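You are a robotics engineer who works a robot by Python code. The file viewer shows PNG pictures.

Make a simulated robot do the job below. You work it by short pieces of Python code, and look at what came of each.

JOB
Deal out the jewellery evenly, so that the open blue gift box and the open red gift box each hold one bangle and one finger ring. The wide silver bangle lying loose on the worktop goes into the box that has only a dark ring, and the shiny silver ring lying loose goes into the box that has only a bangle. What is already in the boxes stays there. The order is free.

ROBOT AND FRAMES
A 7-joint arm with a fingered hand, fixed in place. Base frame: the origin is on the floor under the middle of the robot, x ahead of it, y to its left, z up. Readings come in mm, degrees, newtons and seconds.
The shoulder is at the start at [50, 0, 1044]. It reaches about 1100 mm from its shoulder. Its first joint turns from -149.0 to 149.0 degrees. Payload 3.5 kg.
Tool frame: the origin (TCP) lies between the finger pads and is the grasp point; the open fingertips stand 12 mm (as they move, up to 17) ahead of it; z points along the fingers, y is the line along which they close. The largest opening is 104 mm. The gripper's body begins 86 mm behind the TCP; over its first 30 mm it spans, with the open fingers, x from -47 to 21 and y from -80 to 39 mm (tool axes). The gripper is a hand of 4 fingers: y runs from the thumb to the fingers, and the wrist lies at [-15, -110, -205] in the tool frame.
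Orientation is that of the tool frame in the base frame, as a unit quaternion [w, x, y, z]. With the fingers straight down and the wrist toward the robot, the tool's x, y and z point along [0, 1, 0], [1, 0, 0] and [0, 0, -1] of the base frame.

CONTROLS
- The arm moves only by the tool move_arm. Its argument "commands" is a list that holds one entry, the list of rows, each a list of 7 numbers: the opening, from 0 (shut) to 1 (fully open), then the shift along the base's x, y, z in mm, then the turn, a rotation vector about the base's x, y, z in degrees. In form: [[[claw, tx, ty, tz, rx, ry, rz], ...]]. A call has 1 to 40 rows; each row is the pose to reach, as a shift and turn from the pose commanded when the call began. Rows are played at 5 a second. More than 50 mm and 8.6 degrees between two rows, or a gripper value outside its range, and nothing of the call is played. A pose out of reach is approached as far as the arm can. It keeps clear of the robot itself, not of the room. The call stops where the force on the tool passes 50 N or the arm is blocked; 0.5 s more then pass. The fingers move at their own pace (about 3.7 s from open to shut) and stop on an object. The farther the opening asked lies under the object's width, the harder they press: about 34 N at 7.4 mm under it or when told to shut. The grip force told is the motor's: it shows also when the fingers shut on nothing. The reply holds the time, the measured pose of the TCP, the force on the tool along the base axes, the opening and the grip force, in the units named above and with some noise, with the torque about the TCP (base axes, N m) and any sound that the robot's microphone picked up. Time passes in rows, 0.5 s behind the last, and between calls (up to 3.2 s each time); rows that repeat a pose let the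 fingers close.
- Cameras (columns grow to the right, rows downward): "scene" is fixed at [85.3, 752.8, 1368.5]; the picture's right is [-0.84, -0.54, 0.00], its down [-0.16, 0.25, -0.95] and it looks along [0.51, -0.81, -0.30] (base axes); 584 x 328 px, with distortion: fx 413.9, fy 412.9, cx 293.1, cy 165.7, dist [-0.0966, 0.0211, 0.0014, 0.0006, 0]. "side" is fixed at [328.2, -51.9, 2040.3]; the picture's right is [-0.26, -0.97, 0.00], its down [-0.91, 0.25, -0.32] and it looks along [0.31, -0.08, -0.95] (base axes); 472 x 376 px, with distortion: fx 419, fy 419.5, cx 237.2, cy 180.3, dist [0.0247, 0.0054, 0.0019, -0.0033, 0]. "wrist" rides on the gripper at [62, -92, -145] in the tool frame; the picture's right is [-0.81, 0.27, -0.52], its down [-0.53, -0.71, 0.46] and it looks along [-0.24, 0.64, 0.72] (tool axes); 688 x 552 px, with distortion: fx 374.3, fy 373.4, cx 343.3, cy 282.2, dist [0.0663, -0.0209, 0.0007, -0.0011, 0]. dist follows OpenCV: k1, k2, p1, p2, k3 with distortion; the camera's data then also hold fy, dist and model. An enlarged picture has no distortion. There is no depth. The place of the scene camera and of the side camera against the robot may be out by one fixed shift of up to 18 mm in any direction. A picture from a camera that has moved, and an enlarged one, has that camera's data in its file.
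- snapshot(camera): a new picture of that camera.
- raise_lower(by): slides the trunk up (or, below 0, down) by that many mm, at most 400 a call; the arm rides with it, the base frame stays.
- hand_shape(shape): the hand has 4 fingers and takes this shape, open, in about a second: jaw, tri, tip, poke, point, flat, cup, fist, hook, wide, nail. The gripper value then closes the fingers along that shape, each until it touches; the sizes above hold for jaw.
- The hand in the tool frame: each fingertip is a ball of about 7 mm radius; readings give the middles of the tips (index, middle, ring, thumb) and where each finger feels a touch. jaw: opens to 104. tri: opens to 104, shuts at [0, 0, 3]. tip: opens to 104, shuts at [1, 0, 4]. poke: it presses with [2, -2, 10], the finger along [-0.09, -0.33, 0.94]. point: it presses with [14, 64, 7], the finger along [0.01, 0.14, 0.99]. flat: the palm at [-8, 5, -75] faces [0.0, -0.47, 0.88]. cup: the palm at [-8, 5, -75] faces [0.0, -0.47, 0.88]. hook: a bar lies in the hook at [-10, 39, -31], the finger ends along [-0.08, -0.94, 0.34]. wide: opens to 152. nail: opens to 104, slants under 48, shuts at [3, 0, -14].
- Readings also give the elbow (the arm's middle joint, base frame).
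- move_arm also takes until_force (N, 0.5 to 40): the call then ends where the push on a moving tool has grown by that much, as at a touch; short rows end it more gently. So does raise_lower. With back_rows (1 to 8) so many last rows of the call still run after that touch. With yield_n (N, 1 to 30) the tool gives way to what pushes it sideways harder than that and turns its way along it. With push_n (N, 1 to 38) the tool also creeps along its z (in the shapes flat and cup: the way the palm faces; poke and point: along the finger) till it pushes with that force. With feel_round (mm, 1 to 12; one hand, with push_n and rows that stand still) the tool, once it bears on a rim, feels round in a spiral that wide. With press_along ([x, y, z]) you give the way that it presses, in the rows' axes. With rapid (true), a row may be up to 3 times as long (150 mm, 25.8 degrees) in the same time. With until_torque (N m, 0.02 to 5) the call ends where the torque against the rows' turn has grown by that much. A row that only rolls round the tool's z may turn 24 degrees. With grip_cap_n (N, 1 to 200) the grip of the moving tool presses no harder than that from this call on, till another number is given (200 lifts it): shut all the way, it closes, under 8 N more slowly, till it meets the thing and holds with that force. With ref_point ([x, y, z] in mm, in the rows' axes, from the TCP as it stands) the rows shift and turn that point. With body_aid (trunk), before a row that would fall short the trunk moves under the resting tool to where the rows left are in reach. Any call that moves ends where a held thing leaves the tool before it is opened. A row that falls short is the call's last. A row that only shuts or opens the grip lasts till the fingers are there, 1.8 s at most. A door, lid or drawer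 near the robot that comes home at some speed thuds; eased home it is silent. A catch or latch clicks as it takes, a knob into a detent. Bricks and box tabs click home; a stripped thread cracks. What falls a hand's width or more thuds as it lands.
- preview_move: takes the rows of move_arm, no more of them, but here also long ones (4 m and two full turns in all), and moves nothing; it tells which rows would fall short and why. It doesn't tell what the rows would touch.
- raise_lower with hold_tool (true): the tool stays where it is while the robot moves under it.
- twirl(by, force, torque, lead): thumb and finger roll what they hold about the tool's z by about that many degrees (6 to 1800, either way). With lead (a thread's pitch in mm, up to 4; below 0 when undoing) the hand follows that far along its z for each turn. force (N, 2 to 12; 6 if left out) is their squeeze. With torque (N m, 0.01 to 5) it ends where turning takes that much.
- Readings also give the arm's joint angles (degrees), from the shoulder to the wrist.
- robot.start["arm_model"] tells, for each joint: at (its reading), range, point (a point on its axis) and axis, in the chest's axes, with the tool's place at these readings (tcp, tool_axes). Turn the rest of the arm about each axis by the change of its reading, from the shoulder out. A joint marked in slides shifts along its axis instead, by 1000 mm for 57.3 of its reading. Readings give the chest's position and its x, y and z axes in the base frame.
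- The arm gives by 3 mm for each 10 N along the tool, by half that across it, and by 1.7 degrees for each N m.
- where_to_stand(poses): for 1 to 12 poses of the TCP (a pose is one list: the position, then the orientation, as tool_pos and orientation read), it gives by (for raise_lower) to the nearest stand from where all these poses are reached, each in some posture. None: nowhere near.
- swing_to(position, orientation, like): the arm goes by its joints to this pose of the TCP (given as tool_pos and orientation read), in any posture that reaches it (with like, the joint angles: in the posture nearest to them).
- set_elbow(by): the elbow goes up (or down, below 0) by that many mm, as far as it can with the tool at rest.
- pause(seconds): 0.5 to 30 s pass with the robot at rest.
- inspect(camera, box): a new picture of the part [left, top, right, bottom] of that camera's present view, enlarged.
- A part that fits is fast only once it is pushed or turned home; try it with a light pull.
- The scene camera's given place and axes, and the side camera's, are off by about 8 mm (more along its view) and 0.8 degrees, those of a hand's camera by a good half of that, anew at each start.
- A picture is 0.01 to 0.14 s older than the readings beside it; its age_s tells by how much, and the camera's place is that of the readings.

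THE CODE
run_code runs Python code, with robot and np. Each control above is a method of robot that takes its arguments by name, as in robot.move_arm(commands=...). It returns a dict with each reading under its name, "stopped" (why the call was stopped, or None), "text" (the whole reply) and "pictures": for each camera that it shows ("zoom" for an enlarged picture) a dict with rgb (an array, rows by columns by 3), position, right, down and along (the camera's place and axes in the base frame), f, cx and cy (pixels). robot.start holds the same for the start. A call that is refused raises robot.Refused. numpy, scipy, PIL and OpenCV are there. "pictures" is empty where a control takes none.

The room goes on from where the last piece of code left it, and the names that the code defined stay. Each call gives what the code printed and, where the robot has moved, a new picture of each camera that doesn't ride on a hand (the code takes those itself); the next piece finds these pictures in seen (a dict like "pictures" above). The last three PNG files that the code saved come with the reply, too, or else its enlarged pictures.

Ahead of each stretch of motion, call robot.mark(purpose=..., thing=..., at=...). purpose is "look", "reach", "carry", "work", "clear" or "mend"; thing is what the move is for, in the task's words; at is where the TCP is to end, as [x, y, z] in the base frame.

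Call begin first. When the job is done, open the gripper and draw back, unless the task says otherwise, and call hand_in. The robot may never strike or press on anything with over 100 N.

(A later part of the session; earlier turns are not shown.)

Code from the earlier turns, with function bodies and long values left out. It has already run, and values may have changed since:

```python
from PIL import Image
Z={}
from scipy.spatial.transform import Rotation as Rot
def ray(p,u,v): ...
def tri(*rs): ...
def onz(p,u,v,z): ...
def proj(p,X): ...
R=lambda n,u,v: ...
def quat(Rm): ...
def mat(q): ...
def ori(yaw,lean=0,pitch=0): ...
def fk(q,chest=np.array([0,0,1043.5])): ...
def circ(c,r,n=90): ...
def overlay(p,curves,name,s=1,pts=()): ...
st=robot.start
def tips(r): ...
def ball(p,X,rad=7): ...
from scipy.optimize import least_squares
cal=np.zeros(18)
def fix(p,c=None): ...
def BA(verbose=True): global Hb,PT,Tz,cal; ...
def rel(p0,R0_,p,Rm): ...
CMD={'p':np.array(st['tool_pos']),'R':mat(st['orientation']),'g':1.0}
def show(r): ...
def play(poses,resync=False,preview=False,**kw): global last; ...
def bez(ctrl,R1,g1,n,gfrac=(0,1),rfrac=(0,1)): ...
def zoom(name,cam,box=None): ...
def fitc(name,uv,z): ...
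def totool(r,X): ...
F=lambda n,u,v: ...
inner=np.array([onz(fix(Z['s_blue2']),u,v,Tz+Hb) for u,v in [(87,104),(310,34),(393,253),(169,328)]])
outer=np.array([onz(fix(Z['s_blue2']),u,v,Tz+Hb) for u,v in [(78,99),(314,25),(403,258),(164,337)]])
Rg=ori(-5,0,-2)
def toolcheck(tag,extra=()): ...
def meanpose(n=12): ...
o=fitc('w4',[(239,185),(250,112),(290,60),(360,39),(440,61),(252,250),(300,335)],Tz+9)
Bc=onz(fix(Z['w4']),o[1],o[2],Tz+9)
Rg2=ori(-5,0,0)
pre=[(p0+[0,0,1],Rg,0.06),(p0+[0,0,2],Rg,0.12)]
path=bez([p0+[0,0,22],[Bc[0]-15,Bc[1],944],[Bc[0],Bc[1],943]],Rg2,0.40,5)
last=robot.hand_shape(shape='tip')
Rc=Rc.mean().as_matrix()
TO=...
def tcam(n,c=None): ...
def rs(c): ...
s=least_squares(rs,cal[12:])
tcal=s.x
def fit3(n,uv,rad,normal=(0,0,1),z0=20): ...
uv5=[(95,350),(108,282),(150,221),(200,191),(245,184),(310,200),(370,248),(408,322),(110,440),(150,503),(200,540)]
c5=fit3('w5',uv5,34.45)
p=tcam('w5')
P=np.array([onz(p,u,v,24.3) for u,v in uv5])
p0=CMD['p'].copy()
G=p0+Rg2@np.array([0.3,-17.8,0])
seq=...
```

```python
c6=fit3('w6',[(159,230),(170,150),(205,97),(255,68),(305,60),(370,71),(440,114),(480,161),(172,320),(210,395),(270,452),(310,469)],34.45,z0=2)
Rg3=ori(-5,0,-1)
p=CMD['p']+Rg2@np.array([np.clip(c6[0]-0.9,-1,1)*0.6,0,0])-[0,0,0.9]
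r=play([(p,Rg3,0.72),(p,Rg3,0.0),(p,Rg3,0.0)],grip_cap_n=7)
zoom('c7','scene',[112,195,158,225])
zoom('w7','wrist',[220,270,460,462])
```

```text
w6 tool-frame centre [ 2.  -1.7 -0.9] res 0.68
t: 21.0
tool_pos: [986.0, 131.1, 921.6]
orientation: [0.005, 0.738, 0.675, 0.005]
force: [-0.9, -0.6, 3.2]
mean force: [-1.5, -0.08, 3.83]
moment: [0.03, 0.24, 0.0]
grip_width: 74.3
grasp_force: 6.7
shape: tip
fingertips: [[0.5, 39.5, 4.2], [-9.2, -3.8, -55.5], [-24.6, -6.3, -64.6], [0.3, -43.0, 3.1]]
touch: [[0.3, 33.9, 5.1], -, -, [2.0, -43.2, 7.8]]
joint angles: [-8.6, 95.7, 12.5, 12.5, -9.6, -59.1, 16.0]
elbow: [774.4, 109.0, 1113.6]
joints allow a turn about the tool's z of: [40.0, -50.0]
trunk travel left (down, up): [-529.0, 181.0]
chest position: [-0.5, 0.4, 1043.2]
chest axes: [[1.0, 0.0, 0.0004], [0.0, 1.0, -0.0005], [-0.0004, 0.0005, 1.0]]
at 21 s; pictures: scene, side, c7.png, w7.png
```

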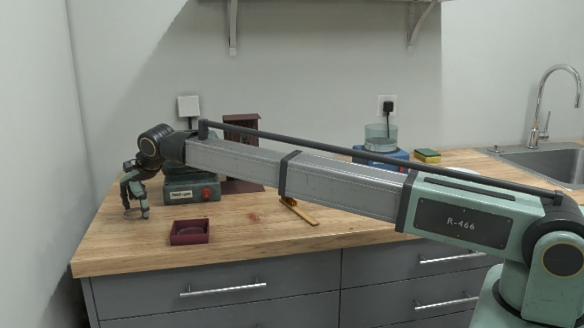

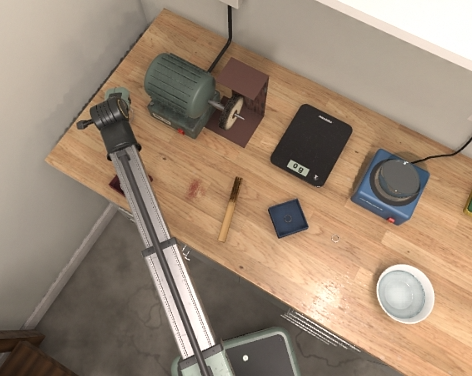

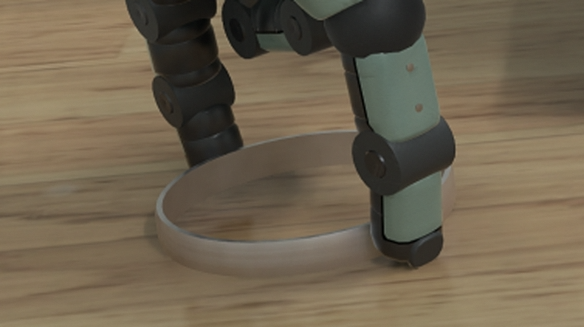

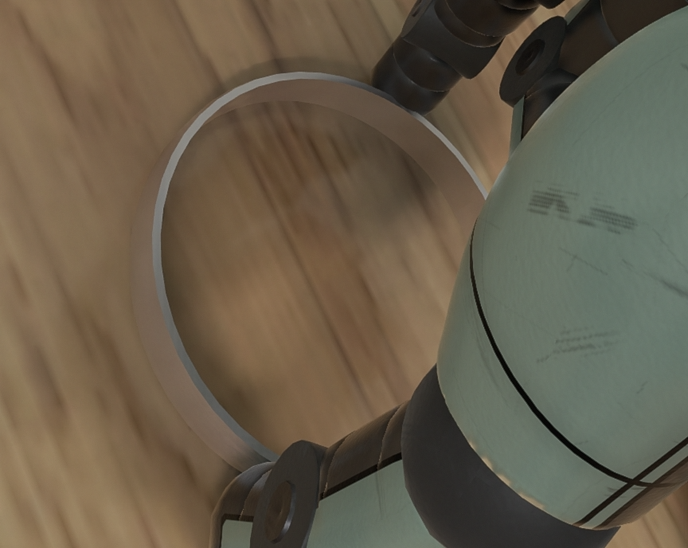

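```python
BL=np.array([557.8,-250.2,Tz])
robot.mark(purpose='carry',thing='wide silver bangle',at=[558,-250,928])
p0=CMD['p'].copy()
r=play([(p0+d,Rg3,0.0) for d in ([0,0,3],[0,0,9],[-1,0,18],[-4,0,28],[-8,0,35])])
zoom('c8','scene',[108,182,162,224])
zoom('w8','wrist',[220,270,460,462])
```

```text
t: 22.5
tool_pos: [977.4, 131.0, 955.1]
orientation: [0.007, 0.738, 0.675, 0.007]
force: [-0.6, -0.7, 0.0]
moment: [0.0, 0.02, 0.01]
grip_width: 71.6
grasp_force: 7.2
shape: tip
fingertips: [[1.7, 39.2, 4.8], [-9.3, -2.1, -59.1], [-25.0, -3.5, -65.3], [-0.6, -41.1, 3.8]]
touch: [[-0.5, 34.6, 4.7], -, -, [1.1, -35.2, 2.7]]
joint angles: [-8.8, 98.0, 12.4, 12.4, -9.6, -61.1, 15.8]
elbow: [767.2, 109.1, 1144.9]
joints allow a turn about the tool's z of: [40.0, -50.0]
trunk travel left (down, up): [-529.0, 181.0]
chest position: [-0.0, 0.5, 1043.2]
chest axes: [[1.0, 0.0, 0.0], [0.0, 1.0, -0.0006], [0.0, 0.0006, 1.0]]
at 23 s; pictures: scene, side, c8.png, w8.png
```

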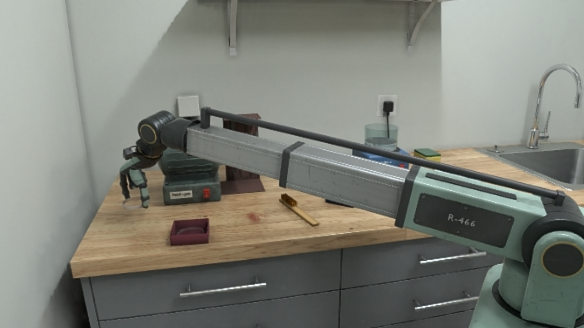

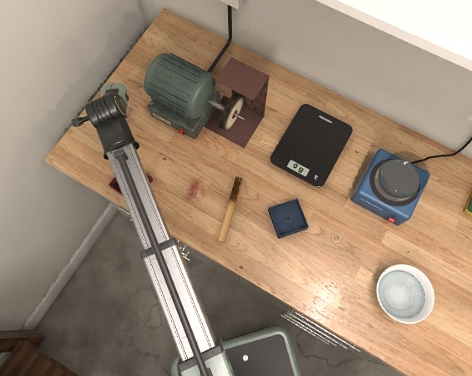

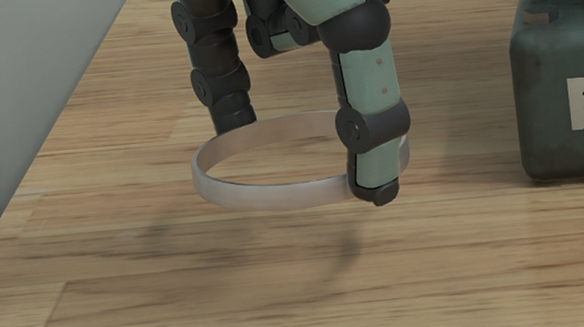

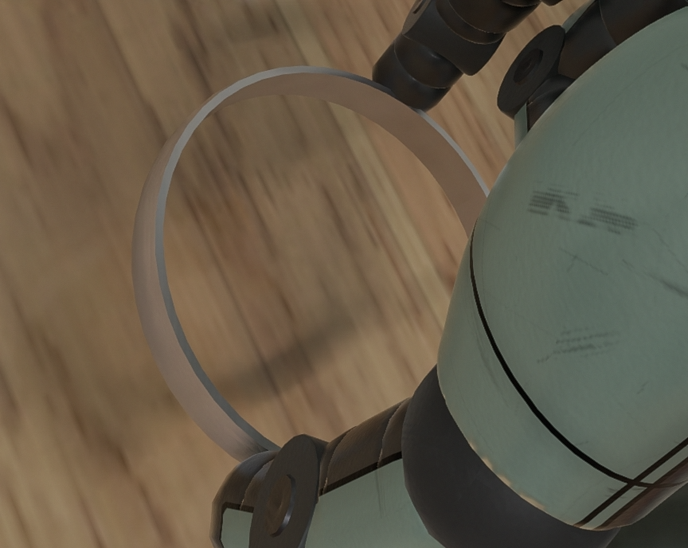

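```python
Rp=ori(-41.7,0,-1)
path=bez([[880,135,1005],[690,-40,1000],[565,-243,1015],[BL[0],BL[1],960]],Rp,0.0,22,rfrac=(0.1,0.9))
nrm=np.array([-0.68,0.735]);cl=[]
for p,Rm,g in path:
    C=p+np.array([[-47,45,-90],[-35,0,5],[0,60,-40],[-25,25,5]])@Rm.T
    cl.append(int(((C[:,:2]-[979,46])@nrm).min()))
print(cl);print([tuple(int(a) for a in p) for p,_,_ in path])
pv=play(path,preview=True)
if 'every row' in pv['text'] and min(cl[3:])>5:
    play(path)
    zoom('w9','wrist',[190,250,490,490])
    zoom('c9','scene',[305,162,385,212])
    zoom('s9','side',[250,180,350,260])
```

```text
[2, 8, 16, 24, 32, 39, 45, 49, 51, 52, 52, 50, 47, 41, 35, 29, 23, 18, 14, 10, 9, 9]
[(974, 131, 956), (965, 131, 960), (950, 128, 966), (930, 121, 972), (907, 110, 978), (881, 95, 983), (853, 76, 988), (824, 54, 992), (795, 29, 995), (766, 2, 997), (737, -26, 998), (709, -56, 999), (683, -85, 999), (658, -115, 999), (635, -143, 997), (614, -170, 995), (596, -194, 991), (581, -216, 986), (569, -233, 980), (561, -244, 971), (558, -249, 963), (557, -250, 960)]
22 rows; every row is in reach
fingertips at the last pose, as now bent (base frame): [[588.0, -276.0, 956.0], [550.0, -255.0, 1019.0], [537.0, -266.0, 1026.0], [527.0, -223.0, 956.0]]
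t: 27.8
tool_pos: [557.9, -251.2, 960.2]
orientation: [0.006, 0.913, 0.409, 0.006]
force: [0.4, 1.0, 0.3]
moment: [0.03, -0.01, 0.02]
grip_width: 71.7
grasp_force: 6.8
shape: tip
fingertips: [[0.1, 38.9, 5.2], [-9.3, -2.1, -59.1], [-25.0, -3.5, -65.3], [0.8, -41.1, 2.6]]
touch: [[-0.4, 35.0, 5.8], -, -, [1.9, -34.7, 3.3]]
joint angles: [24.4, 104.9, 2.0, 2.0, -11.1, -68.7, 17.9]
elbow: [373.9, -148.4, 1139.1]
joints allow a turn about the tool's z of: [90.0, -80.0]
trunk travel left (down, up): [-529.0, 181.0]
chest position: [-0.5, -0.0, 1042.7]
chest axes: [[1.0, 0.0, 0.0005], [0.0, 1.0, -0.0001], [-0.0005, 0.0001, 1.0]]
at 28 s; pictures: scene, side, w9.png, c9.png, s9.png
```

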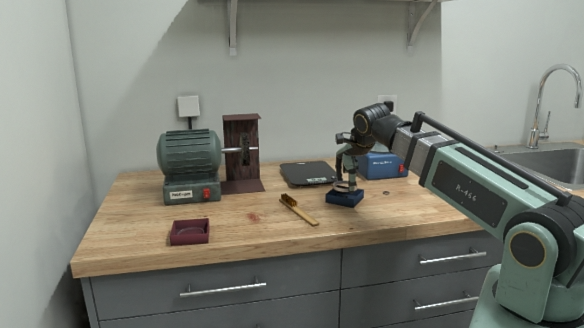

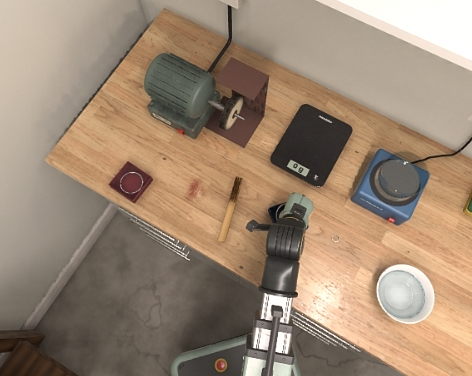

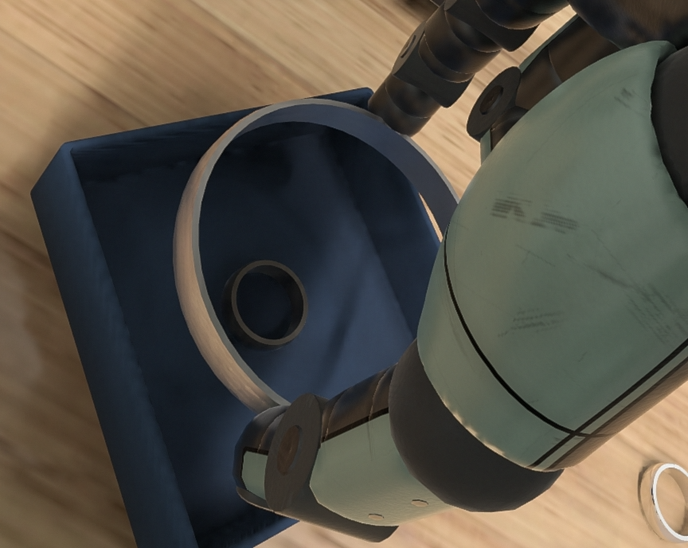

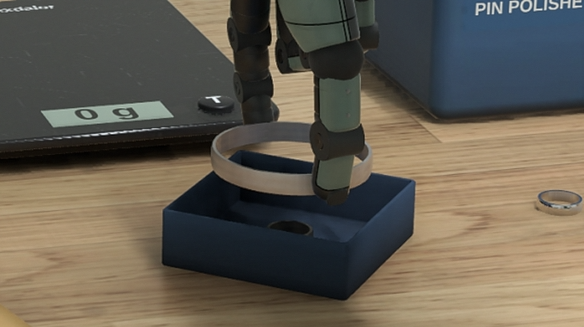

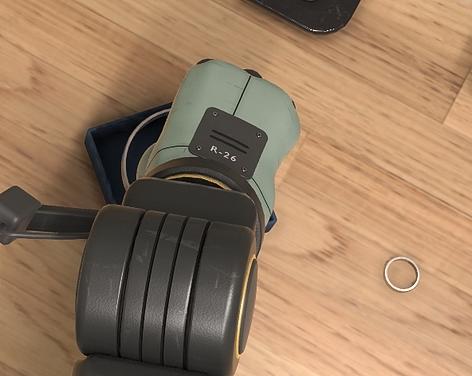

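```python
h9=last
def wcam(n,pos,Rm):
    q=tcam(n);q['position']=np.array(pos)+Rm@q['position']
    for k in('right','down','along'): q[k]=Rm@q[k]
    return q
pos9=(np.array(last['tool_pos'])+CMD['p'])/2;R9=mat(last['orientation'])
W=wcam('w9',pos9,R9)
print('dark',onz(W,269,303,919.3).round(1),'c0',onz(W,64,143,935.8).round(1),'c1',onz(W,369,87,935.8).round(1),'c0 bottom',onz(W,30,193,910.8).round(1))
print('tri dark',tri(ray(W,269,303),F('c_blue',204,159)),'c0',tri(ray(W,64,143),F('c_blue',71,139)),'c1',tri(ray(W,369,87),F('c_blue',152,78)))
cb9=fit3('w9',[(192,235),(200,175),(228,131),(265,107),(310,98),(360,108),(420,150),(455,196),(203,300),(235,362),(270,398)],34.45,z0=2)
cb9w=pos9+R9@cb9;print(cb9w)
fitc('c9',[(210,147),(373,155),(285,122),(280,174),(235,128),(235,164)],958.5)
zoom('w9r','wrist',[450,435,530,499])
zoom('w9f','wrist',[190,270,530,548])
Wf=wcam('w9f',pos9,R9);Wf['rgb']=(255*(Wf['rgb']/255.)**0.55).astype(np.uint8)
cl=lambda Q: np.vstack([Q,Q[:1]])
overlay(Wf,[(cl(inner),'lime'),(cl(outer),'yellow'),(circ(pos9+R9@[1,-0.7,1.5],34.5),'red')],'w9f.png',2)
overlay(fix(Z['c9']),[(cl(inner),'lime'),(circ(pos9+R9@[1,-0.7,1.5],34.5),'red')],'o1.png',2)
```

```text
dark [ 558.1 -249.8  919.3] c0 [ 598.5 -205.9  935.8] c1 [ 603.3 -289.2  935.8] c0 bottom [ 597.4 -204.7  910.8]
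tri dark (array([ 557.7, -249.1,  920.7]), [0.2, 0.2]) c0 (array([ 597.7, -205.9,  936.2]), [0.5, 0.5]) c1 (array([ 603. , -290.1,  935.2]), [0.6, 0.6])
w9 tool-frame centre [1.2 0.6 4.5] res 0.5
[ 559.10815252 -250.23572492  955.6281405 ]
c9 centre [ 557.1 -248.   958.5] r 33.94 res 1.53
at 28 s; pictures: w9r.png, w9f.png, o1.png
```

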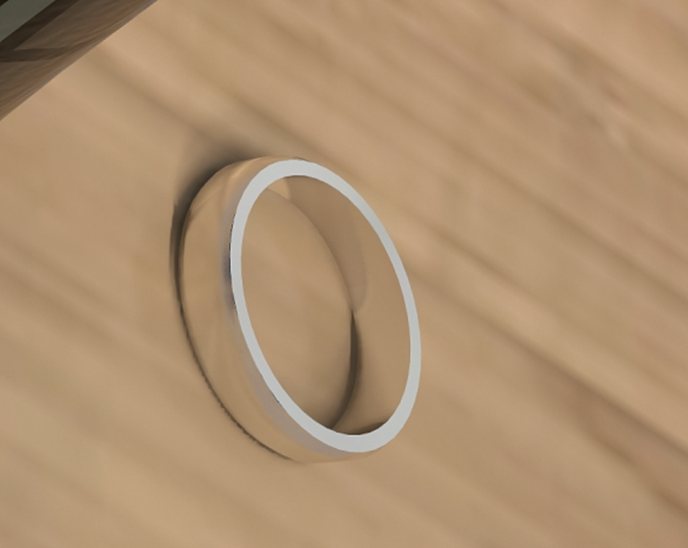

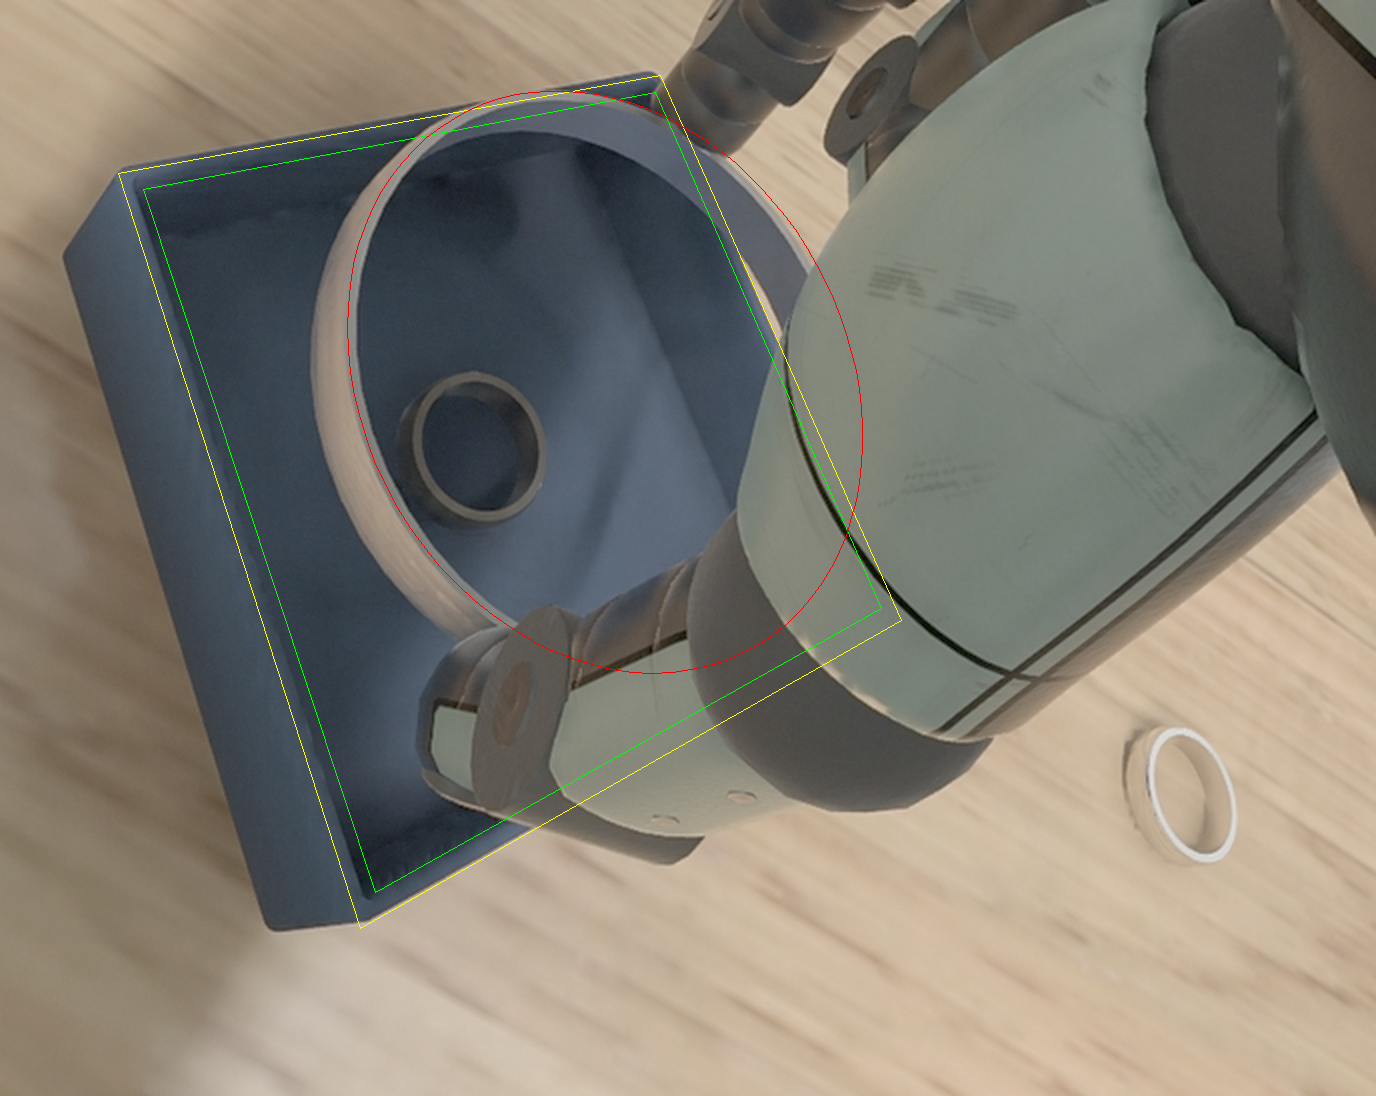

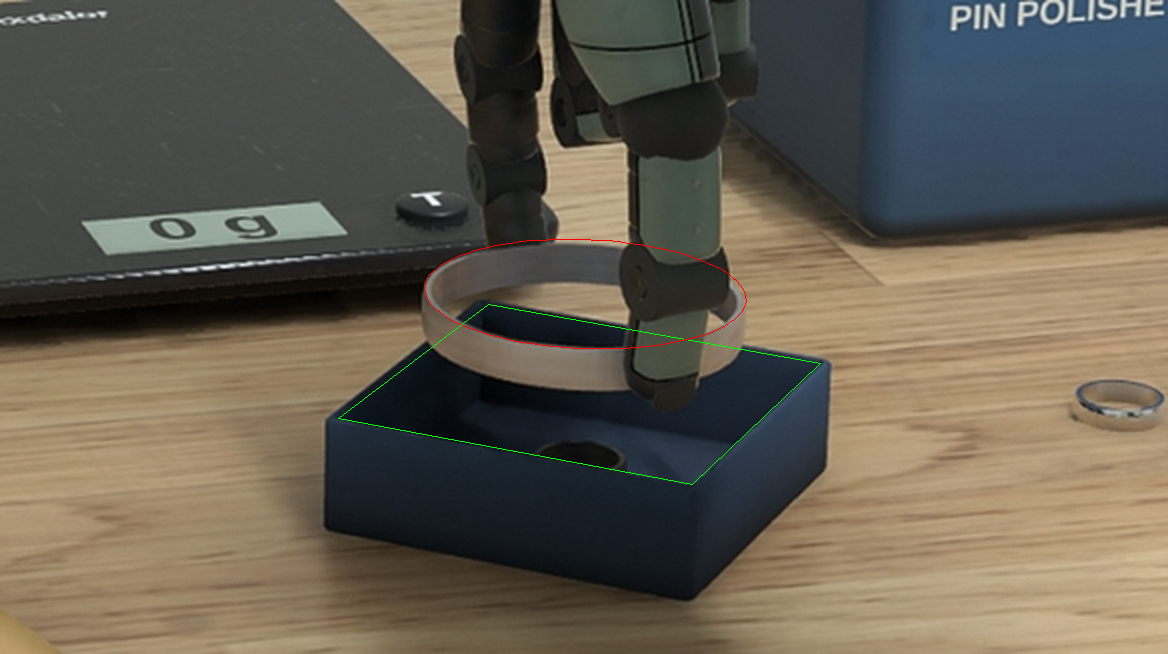

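```python
p0=CMD['p'].copy()
r=play([([p0[0],p0[1]-0.2,z],Rp,0.0) for z in (956,951,946,941,936.5,932.5,929.5,927.3,925.7,924.5)],until_force=2.0)
CMD['p'][:2]=[p0[0],p0[1]-0.2]
def bright(n,g=0.6):
    Image.fromarray((255*(Z[n]['rgb']/255.)**g).astype(np.uint8)).save(n+'.png')
zoom('w10','wrist',[190,260,490,500]);bright('w10')
zoom('c10','scene',[312,170,378,212]);bright('c10')
```

```text
t: 30.6
tool_pos: [556.6, -250.1, 926.5]
orientation: [0.005, 0.912, 0.409, 0.005]
force: [0.0, 0.3, 1.3]
moment: [0.07, 0.04, -0.03]
grip_width: 71.3
grasp_force: 7.1
shape: tip
fingertips: [[0.1, 39.9, 5.1], [-9.3, -2.1, -59.1], [-25.0, -3.5, -65.3], [-0.1, -40.7, 3.7]]
touch: [[-0.2, 35.5, 5.1], -, -, [0.9, -38.3, 3.6]]
joint angles: [24.4, 100.8, 1.8, 1.8, -11.5, -64.8, 18.9]
elbow: [369.3, -148.0, 1111.1]
joints allow a turn about the tool's z of: [90.0, -90.0]
trunk travel left (down, up): [-529.0, 181.0]
chest position: [-0.5, -0.0, 1042.7]
chest axes: [[1.0, 0.0, 0.0005], [0.0, 1.0, -0.0001], [-0.0005, 0.0001, 1.0]]
stopped in row 10: the force on the tool changed by as much as was asked; the commanded pose now lies on the row's line, as far along as the tool got
at 31 s; pictures: scene, side, w10.png, c10.png
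```

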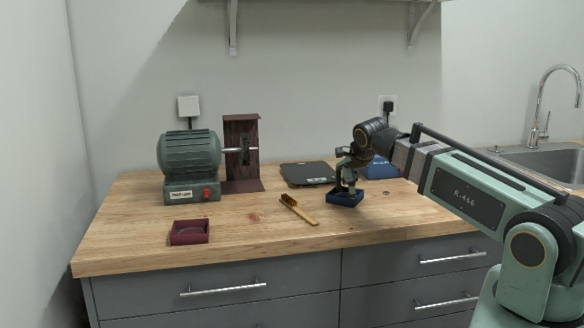

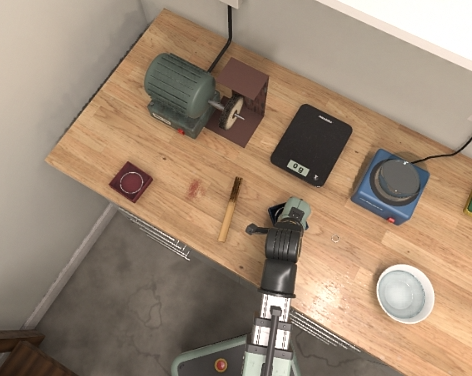

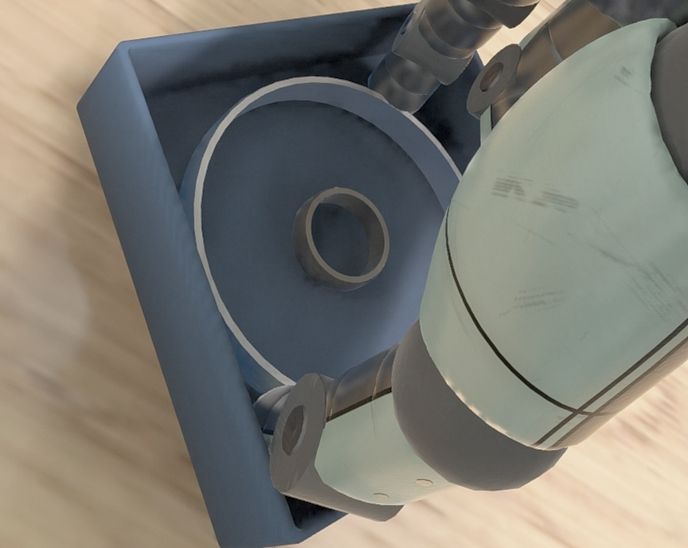

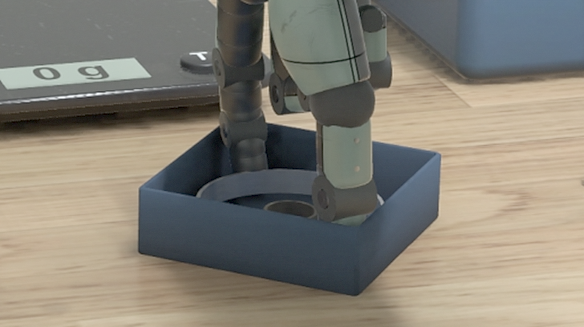

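```python
p0=CMD['p'].copy()
robot.mark(purpose='clear',thing='wide silver bangle',at=[float(p0[0]),float(p0[1]),975])
r=play([(p0,Rp,0.69),(p0,Rp,0.69)])
if r['grasp_force']<1.5:
    r=play([(p0+[0,0,dz],Rp,0.69) for dz in (3,9,18,30,42,48)])
zoom('w11','wrist',[160,280,490,544]);bright('w11')
zoom('c11','scene',[305,140,425,212])
S=fix({**st['pictures']['side'],'cam':'side'});C=fix({**st['pictures']['scene'],'cam':'scene'})
for uv in [(351,200),(404,226)]: print('polisher foot',onz(S,*uv,912).round())
Wr=wcam('w9r',pos9,R9)
print('ring',tri(ray(Wr,326,305),F('c_ring',294,152),F('s_ring',226,177)))
for z in (915.3,916.3): 
    P=np.array([onz(Wr,u,v,z) for u,v in [(230,250),(245,187),(292,159),(370,208),(412,295),(421,350),(405,420),(360,452),(290,417),(245,330)]]);print(z,least_squares(lambda x:np.linalg.norm(P[:,:2]-x[:2],axis=1)-x[2],[475,-359,10]).x)
```

```text
t: 31.6
tool_pos: [556.3, -250.0, 926.5]
orientation: [0.005, 0.912, 0.409, 0.005]
force: [-0.2, -0.1, 0.5]
mean force: [0.2, -0.14, 0.83]
moment: [0.06, 0.05, -0.02]
grip_width: 70.3
grasp_force: 4.1
shape: tip
fingertips: [[0.6, 39.7, 3.8], [-8.7, -1.9, -51.9], [-25.2, -5.5, -59.5], [-0.5, -42.3, 2.9]]
touch: [[-0.9, 35.1, 3.8], -, -, [0.9, -38.9, 5.9]]
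joint angles: [24.4, 100.8, 1.8, 1.8, -11.5, -64.8, 18.8]
elbow: [369.3, -148.0, 1111.1]
joints allow a turn about the tool's z of: [90.0, -90.0]
trunk travel left (down, up): [-529.0, 181.0]
chest position: [-0.6, 0.1, 1042.7]
chest axes: [[1.0, 0.0, 0.0006], [0.0, 1.0, -0.0002], [-0.0006, 0.0002, 1.0]]
polisher foot [ 565. -437.  912.]
polisher foot [ 460. -551.  912.]
ring (array([ 474.4, -358.7,  915.3]), [0.4, 0.2, 0.3])
915.3 [ 474.26664963 -358.58617957    9.85316898]
916.3 [ 474.57567238 -357.44029436    9.80037625]
at 32 s; pictures: scene, side, w11.png, c11.png
```

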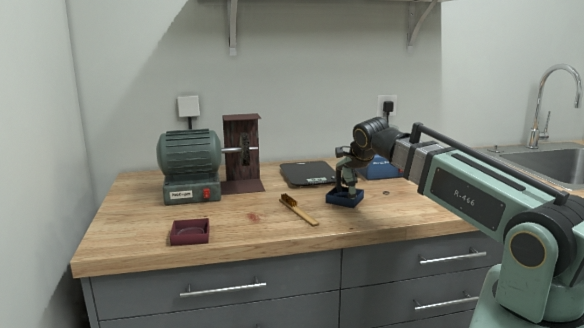

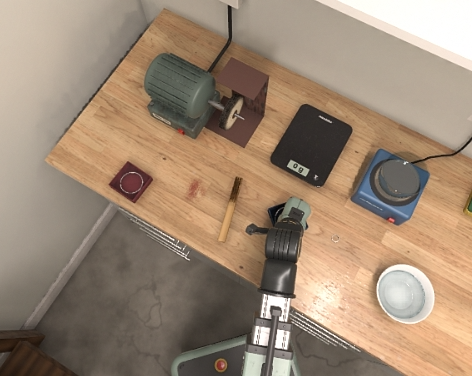

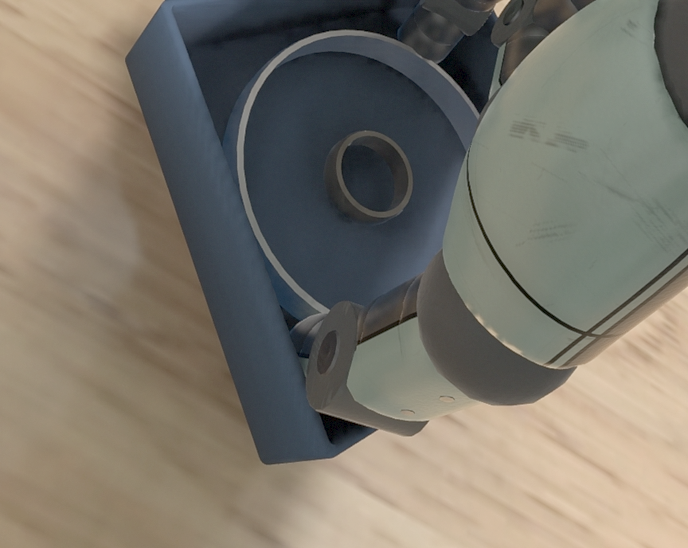

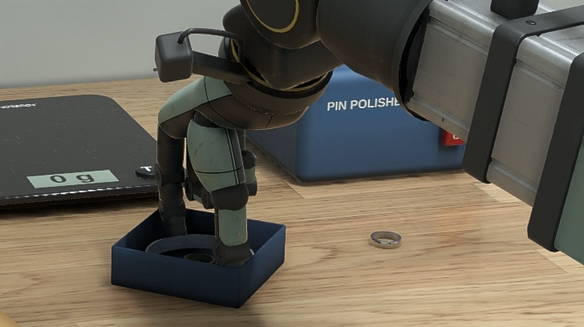

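```python
r=robot.snapshot(camera='wrist');print(r['text'],r.keys())
zoom('w12a','wrist',[320,255,420,335]);bright('w12a',.5)
zoom('w12b','wrist',[260,400,390,504]);bright('w12b',.5)
```

```text
taken dict_keys(['stopped', 'text', 'taken', 'pictures'])
at 32 s; pictures: w12a.png, w12b.png
```

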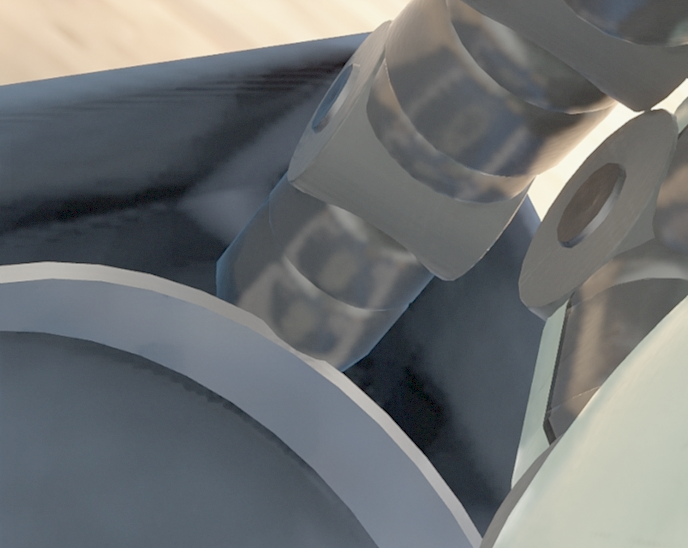

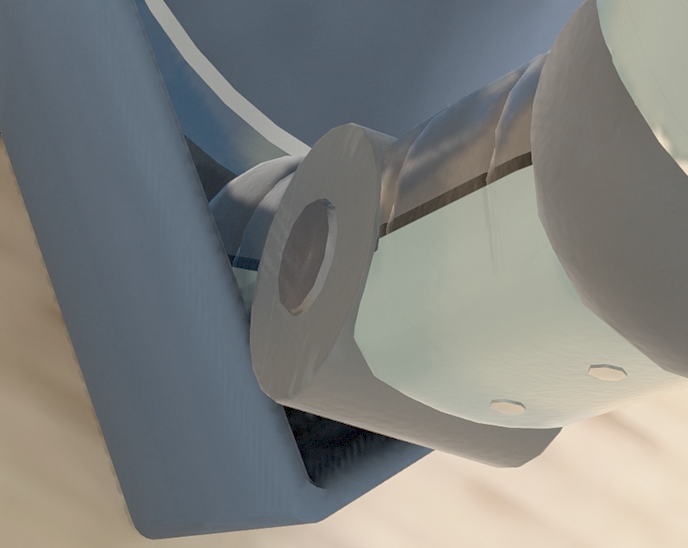

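```python
p0=CMD['p'].copy()
r=play([(p0+[0,0,0.7],Rp,0.725),(p0+[0,0,1.5],Rp,0.725),(p0+[0,0,2.5],Rp,0.725)])
if r['grasp_force']<1.2 and 'touch' not in r['text']:
    r=play([(p0+[0,0,dz],Rp,0.725) for dz in (6,13,23,35,45,50)])
zoom('w13','wrist',[160,280,490,544]);bright('w13')
zoom('c13','scene',[305,140,425,212])
```

```text
t: 33.0
tool_pos: [557.8, -251.7, 928.3]
orientation: [0.006, 0.912, 0.41, 0.004]
force: [1.0, 0.9, -0.5]
moment: [-0.01, -0.04, -0.03]
grip_width: 75.3
grasp_force: 0.1
shape: tip
fingertips: [[0.3, 41.6, 2.9], [-9.8, -3.6, -51.6], [-25.2, -5.5, -59.5], [0.4, -44.8, 3.1]]
joint angles: [24.4, 101.1, 1.8, 1.8, -11.4, -64.9, 18.8]
elbow: [375.5, -147.4, 1114.6]
joints allow a turn about the tool's z of: [90.0, -80.0]
trunk travel left (down, up): [-529.0, 181.0]
chest position: [-0.5, -0.0, 1042.7]
chest axes: [[1.0, 0.0, 0.0005], [0.0, 1.0, -0.0001], [-0.0005, 0.0001, 1.0]]
t: 34.7
tool_pos: [556.5, -251.0, 975.3]
orientation: [0.005, 0.912, 0.41, 0.003]
force: [-0.8, 0.3, 0.4]
moment: [0.02, -0.01, -0.01]
grip_width: 78.4
grasp_force: 0.1
shape: tip
fingertips: [[0.8, 44.1, 3.7], [-9.3, -3.9, -48.0], [-24.5, -6.9, -54.2], [0.0, -45.2, 3.4]]
joint angles: [24.4, 106.7, 2.1, 2.1, -11.0, -70.5, 17.6]
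elbow: [373.8, -145.6, 1151.8]
joints allow a turn about the tool's z of: [90.0, -80.0]
trunk travel left (down, up): [-529.0, 181.0]
chest position: [-0.6, -0.0, 1042.7]
chest axes: [[1.0, 0.0, 0.0005], [0.0, 1.0, -0.0001], [-0.0005, 0.0001, 1.0]]
at 35 s; pictures: scene, side, w13.png, c13.png
```

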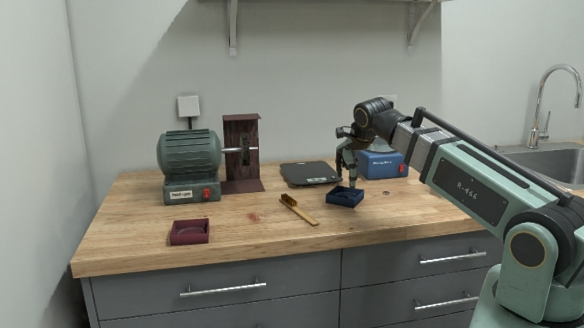

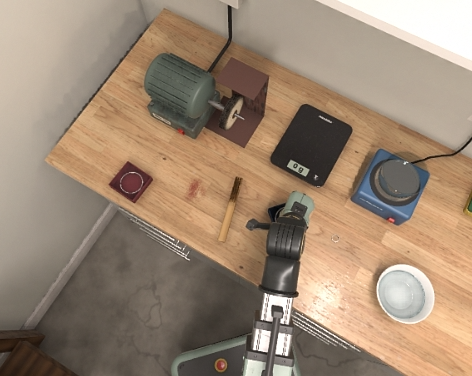

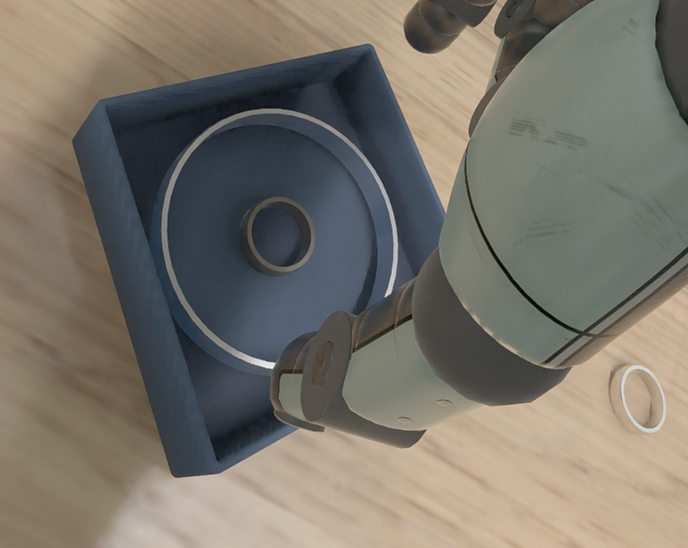

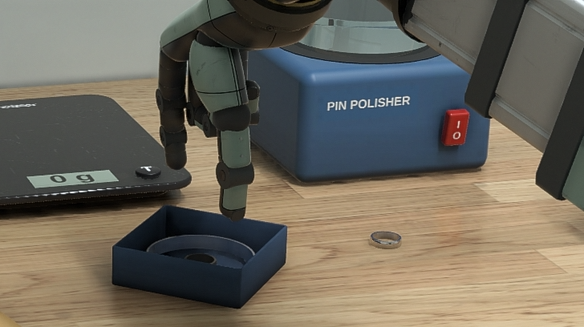

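```python
RG=np.array([474.4,-358.7,Tz])
Rr=ori(-40,0,0)
tgt=RG-Rr@np.array([2,0,0])
robot.mark(purpose='reach',thing='shiny silver ring',at=[float(tgt[0]),float(tgt[1]),914])
path=bez([[500,-325,978],[tgt[0],tgt[1],975],[tgt[0],tgt[1],935]],Rr,0.30,12,gfrac=(0,0.85))
pv=play(path,preview=True)
if 'every row' in pv['text']:
    last=robot.hand_shape(shape='nail');show(last);CMD['g']=1.0
    path=bez([[500,-325,978],[tgt[0],tgt[1],975],[tgt[0],tgt[1],935]],Rr,0.30,12,gfrac=(0,0.85))
    play(path,grip_cap_n=200)
    zoom('w14','wrist',[220,280,440,456])
    zoom('c14','scene',[355,160,420,202])
```

```text
12 rows; every row is in reach
fingertips at the last pose, as now bent (base frame): [[507.0, -389.0, 931.0], [464.0, -365.0, 982.0], [452.0, -375.0, 990.0], [439.0, -332.0, 932.0]]
t: 35.6
tool_pos: [556.7, -251.0, 975.5]
orientation: [0.006, 0.912, 0.41, 0.004]
force: [0.4, 0.2, 0.1]
moment: [0.03, -0.01, -0.02]
grip_width: 98.1
grasp_force: 0.1
shape: nail
fingertips: [[-0.4, 58.0, 2.5], [-9.3, -3.9, -48.0], [-24.5, -6.9, -54.2], [0.7, -59.9, 0.5]]
joint angles: [24.4, 106.7, 2.1, 2.1, -11.0, -70.5, 17.6]
elbow: [373.8, -145.6, 1151.8]
trunk travel left (down, up): [-529.0, 181.0]
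chest position: [-0.5, -0.0, 1042.7]
chest axes: [[1.0, 0.0, 0.0005], [0.0, 1.0, -0.0001], [-0.0005, 0.0001, 1.0]]
t: 38.5
tool_pos: [473.1, -361.6, 934.5]
orientation: [0.001, 0.906, 0.422, -0.001]
force: [-0.3, 0.2, 1.1]
moment: [0.02, -0.02, -0.03]
grip_width: 30.5
grasp_force: 0.1
shape: nail
fingertips: [[2.2, 21.9, -13.3], [-9.3, -3.9, -48.0], [-24.5, -6.9, -54.2], [2.1, -23.6, -13.7]]
joint angles: [42.4, 102.2, 1.6, 1.6, 1.4, -65.1, -2.6]
elbow: [306.8, -232.2, 1117.8]
joints allow a turn about the tool's z of: [110.0, -70.0]
trunk travel left (down, up): [-529.0, 181.0]
chest position: [-0.7, -0.2, 1042.7]
chest axes: [[1.0, 0.0, 0.0006], [0.0, 1.0, 0.0001], [-0.0006, -0.0001, 1.0]]
at 39 s; pictures: scene, side, w14.png, c14.png
```

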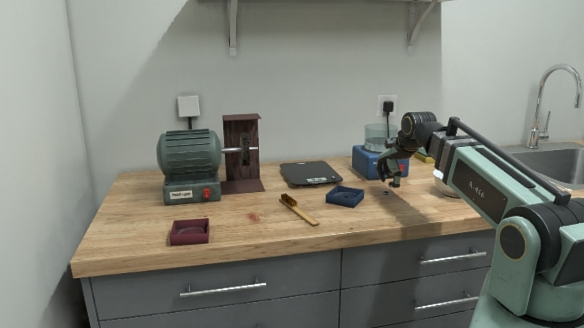

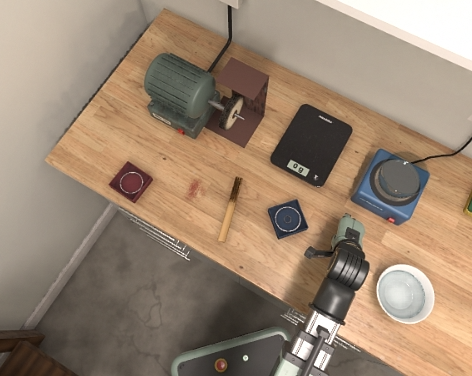

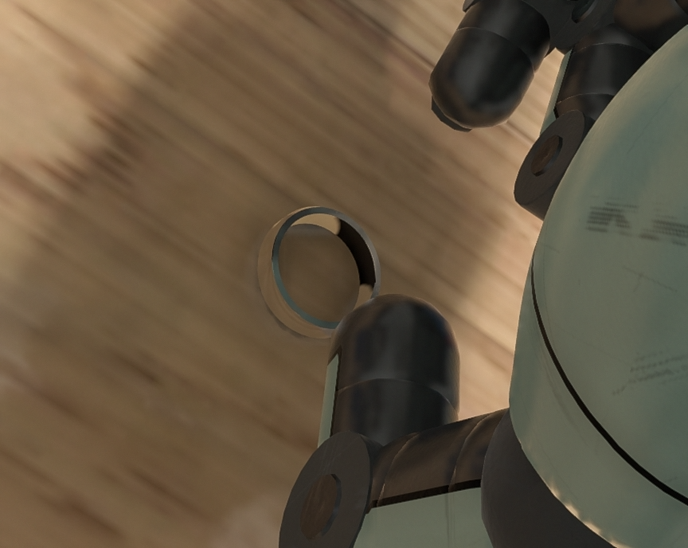

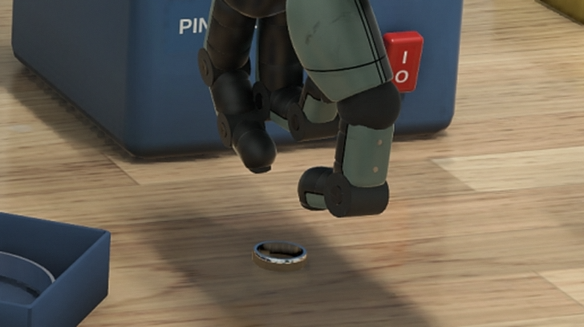

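```python
uv=[(272,256),(281,224),(320,206),(360,226),(381,275),(285,301),(322,328)]
p=tcam('w14')
for zt in (18,19,20):
    P=np.array([onz(p,u,v,zt) for u,v in uv]);print(zt,least_squares(lambda x:np.linalg.norm(P[:,:2]-x[:2],axis=1)-x[2],[0,0,10]).x.round(2))
print('index',onz(p,479,80,-13.3).round(1),'thumb',onz(p,396,356,-13.7).round(1))
pos=(np.array(last['tool_pos'])+CMD['p'])/2;Rm=mat(last['orientation'])
W=wcam('w14',pos,Rm)
for nm,a,b in [('ring',(326.5,267),(280,250)),('index',(479,80),(259,152)),('thumb',(396,356),(317,185)),('IP',(321,505),(338,193))]:
    X,e=tri(ray(W,*a),F('c14',*b));print(nm,X,((X-pos)@Rm).round(1),e)
print(CMD['p'])
zoom('s_red2','side',[105,157,158,205])
rc=fitc('s_red',[(151,197),(307,178),(236,115),(222,262),(175,137),(283,240)],920)
print(tri(F(*rc),F('c_red',299,187)))
```

```text
18 [2.94 0.32 9.97]
19 [ 2.57  0.86 10.03]
20 [ 2.2   1.41 10.09]
index [  1.6  23.7 -13.3] thumb [  1.8 -23.2 -13.7]
ring [ 475.3 -360.   914.9] [ 2.2  1.1 19.8] [0.2, 0.2]
index [ 492.2 -376.4  946.7] [  0.4  24.6 -11.9] [0.6, 0.6]
thumb [ 456.6 -343.4  950. ] [  2.7 -23.9 -15.3] [0.2, 0.2]
IP [ 442.9 -324.7  955.2] [  8.2 -46.4 -20.5] [0.2, 0.2]
[ 473.11442478 -360.23208889  935.        ]
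s_red centre [768.4 141.8 920. ] r 32.0 res 0.58
(array([769. , 142.1, 918.3]), [0.1, 0.1])
at 39 s; pictures: s_red2.png
```

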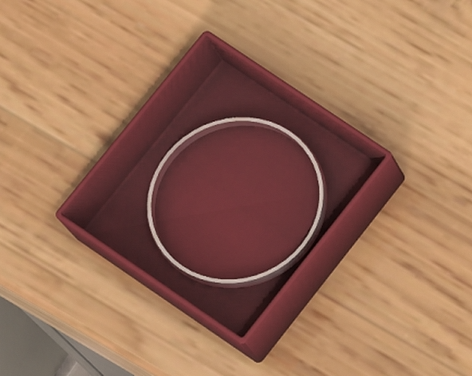

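```python
G=CMD['p']+Rr@np.array([0.3,1.0,0])
r=play([([G[0],G[1],z],Rr,0.30) for z in (931,926,921,916,912,909,907.3,906,905,904,903,902)],until_force=3.0)
CMD['p'][:2]=G[:2]
zoom('w15','wrist',[260,290,440,434])
if r['stopped'] and r['tool_pos'][2]<909:
    p=CMD['p'].copy()
    r=play([(p,Rr,0.0)]*4,grip_cap_n=5,push_n=3,resync=True)
    CMD['p'][:2]=G[:2]
zoom('w16','wrist',[260,290,440,434])
zoom('c16','scene',[365,175,410,202])
```

```text
t: 41.3
tool_pos: [473.9, -361.9, 902.7]
orientation: [0.001, 0.906, 0.422, -0.001]
force: [0.9, 0.6, 1.6]
moment: [-0.02, -0.02, 0.0]
grip_width: 31.3
grasp_force: 0.1
shape: nail
fingertips: [[2.2, 21.9, -13.3], [-9.3, -3.9, -48.0], [-24.5, -6.9, -54.2], [1.7, -22.5, -15.7]]
touch: [[5.8, 19.4, -7.3], -, -, -]
joint angles: [42.3, 98.2, 1.5, 1.5, 1.3, -61.1, -2.6]
elbow: [309.5, -235.9, 1094.5]
joints allow a turn about the tool's z of: [110.0, -110.0]
trunk travel left (down, up): [-529.0, 181.0]
chest position: [-0.7, -0.1, 1042.7]
chest axes: [[1.0, 0.0, 0.0007], [0.0, 1.0, 0.0], [-0.0007, 0.0, 1.0]]
at 41 s; pictures: scene, side, w15.png, w16.png, c16.png
```

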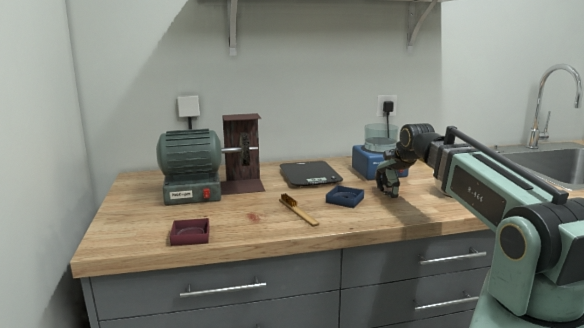

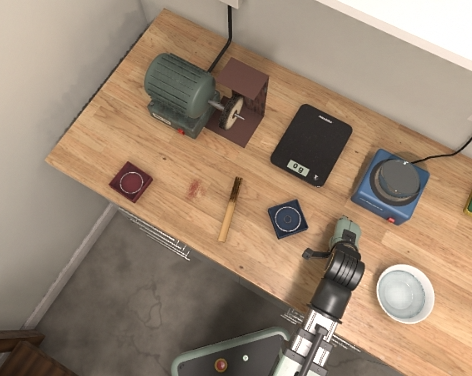

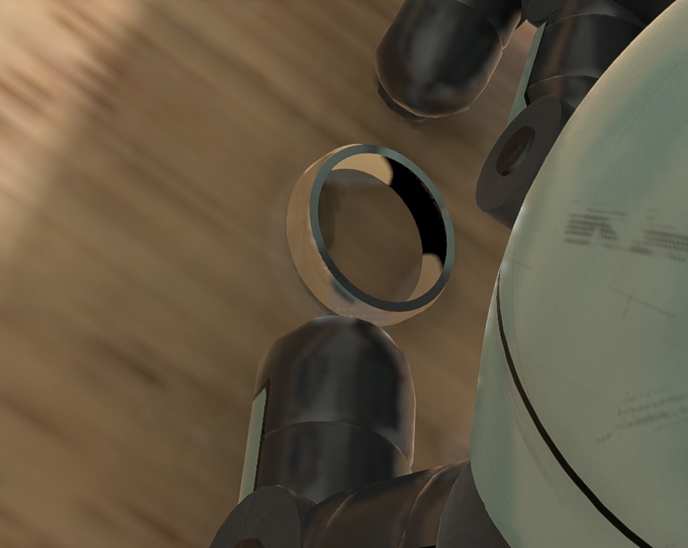

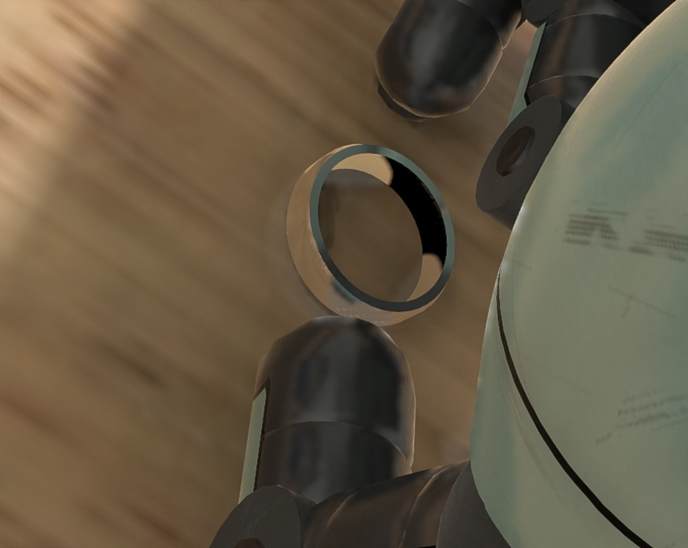

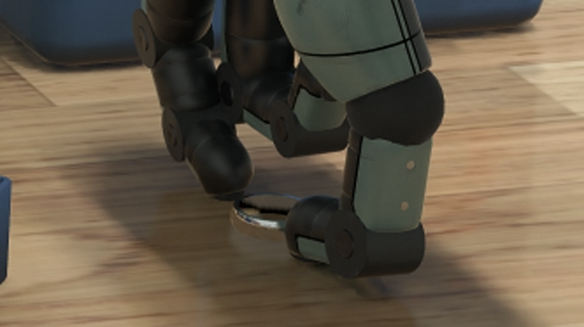

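```python
p=CMD['p'].copy()
r=play([(p,Rr,0.30)]*2+[(p,Rr,0.0)]*3,grip_cap_n=5,push_n=3,resync=True)
CMD['p'][:2]=G[:2]
zoom('w17','wrist',[260,290,440,434])
zoom('c17','scene',[365,175,410,202])
```

```text
t: 43.7
tool_pos: [475.1, -360.8, 903.5]
orientation: [0.001, 0.906, 0.422, -0.001]
force: [-1.4, -0.1, 2.5]
mean force: [0.21, -0.48, 3.12]
moment: [-0.02, 0.05, 0.01]
grip_width: 17.4
grasp_force: 5.1
shape: nail
fingertips: [[3.4, 15.9, -13.0], [-9.0, -2.4, -55.8], [-25.0, -5.7, -63.2], [2.5, -17.1, -15.6]]
touch: [[2.3, 10.3, -10.5], -, -, [2.4, -10.5, -10.5]]
joint angles: [42.3, 98.3, 1.5, 1.5, 1.4, -61.2, -2.6]
elbow: [307.4, -233.4, 1093.9]
joints allow a turn about the tool's z of: [110.0, -110.0]
trunk travel left (down, up): [-529.0, 181.0]
chest position: [-0.9, -0.1, 1042.7]
chest axes: [[1.0, 0.0, 0.0008], [0.0, 1.0, 0.0], [-0.0008, 0.0, 1.0]]
at 44 s; pictures: scene, side, w17.png, c17.png
```

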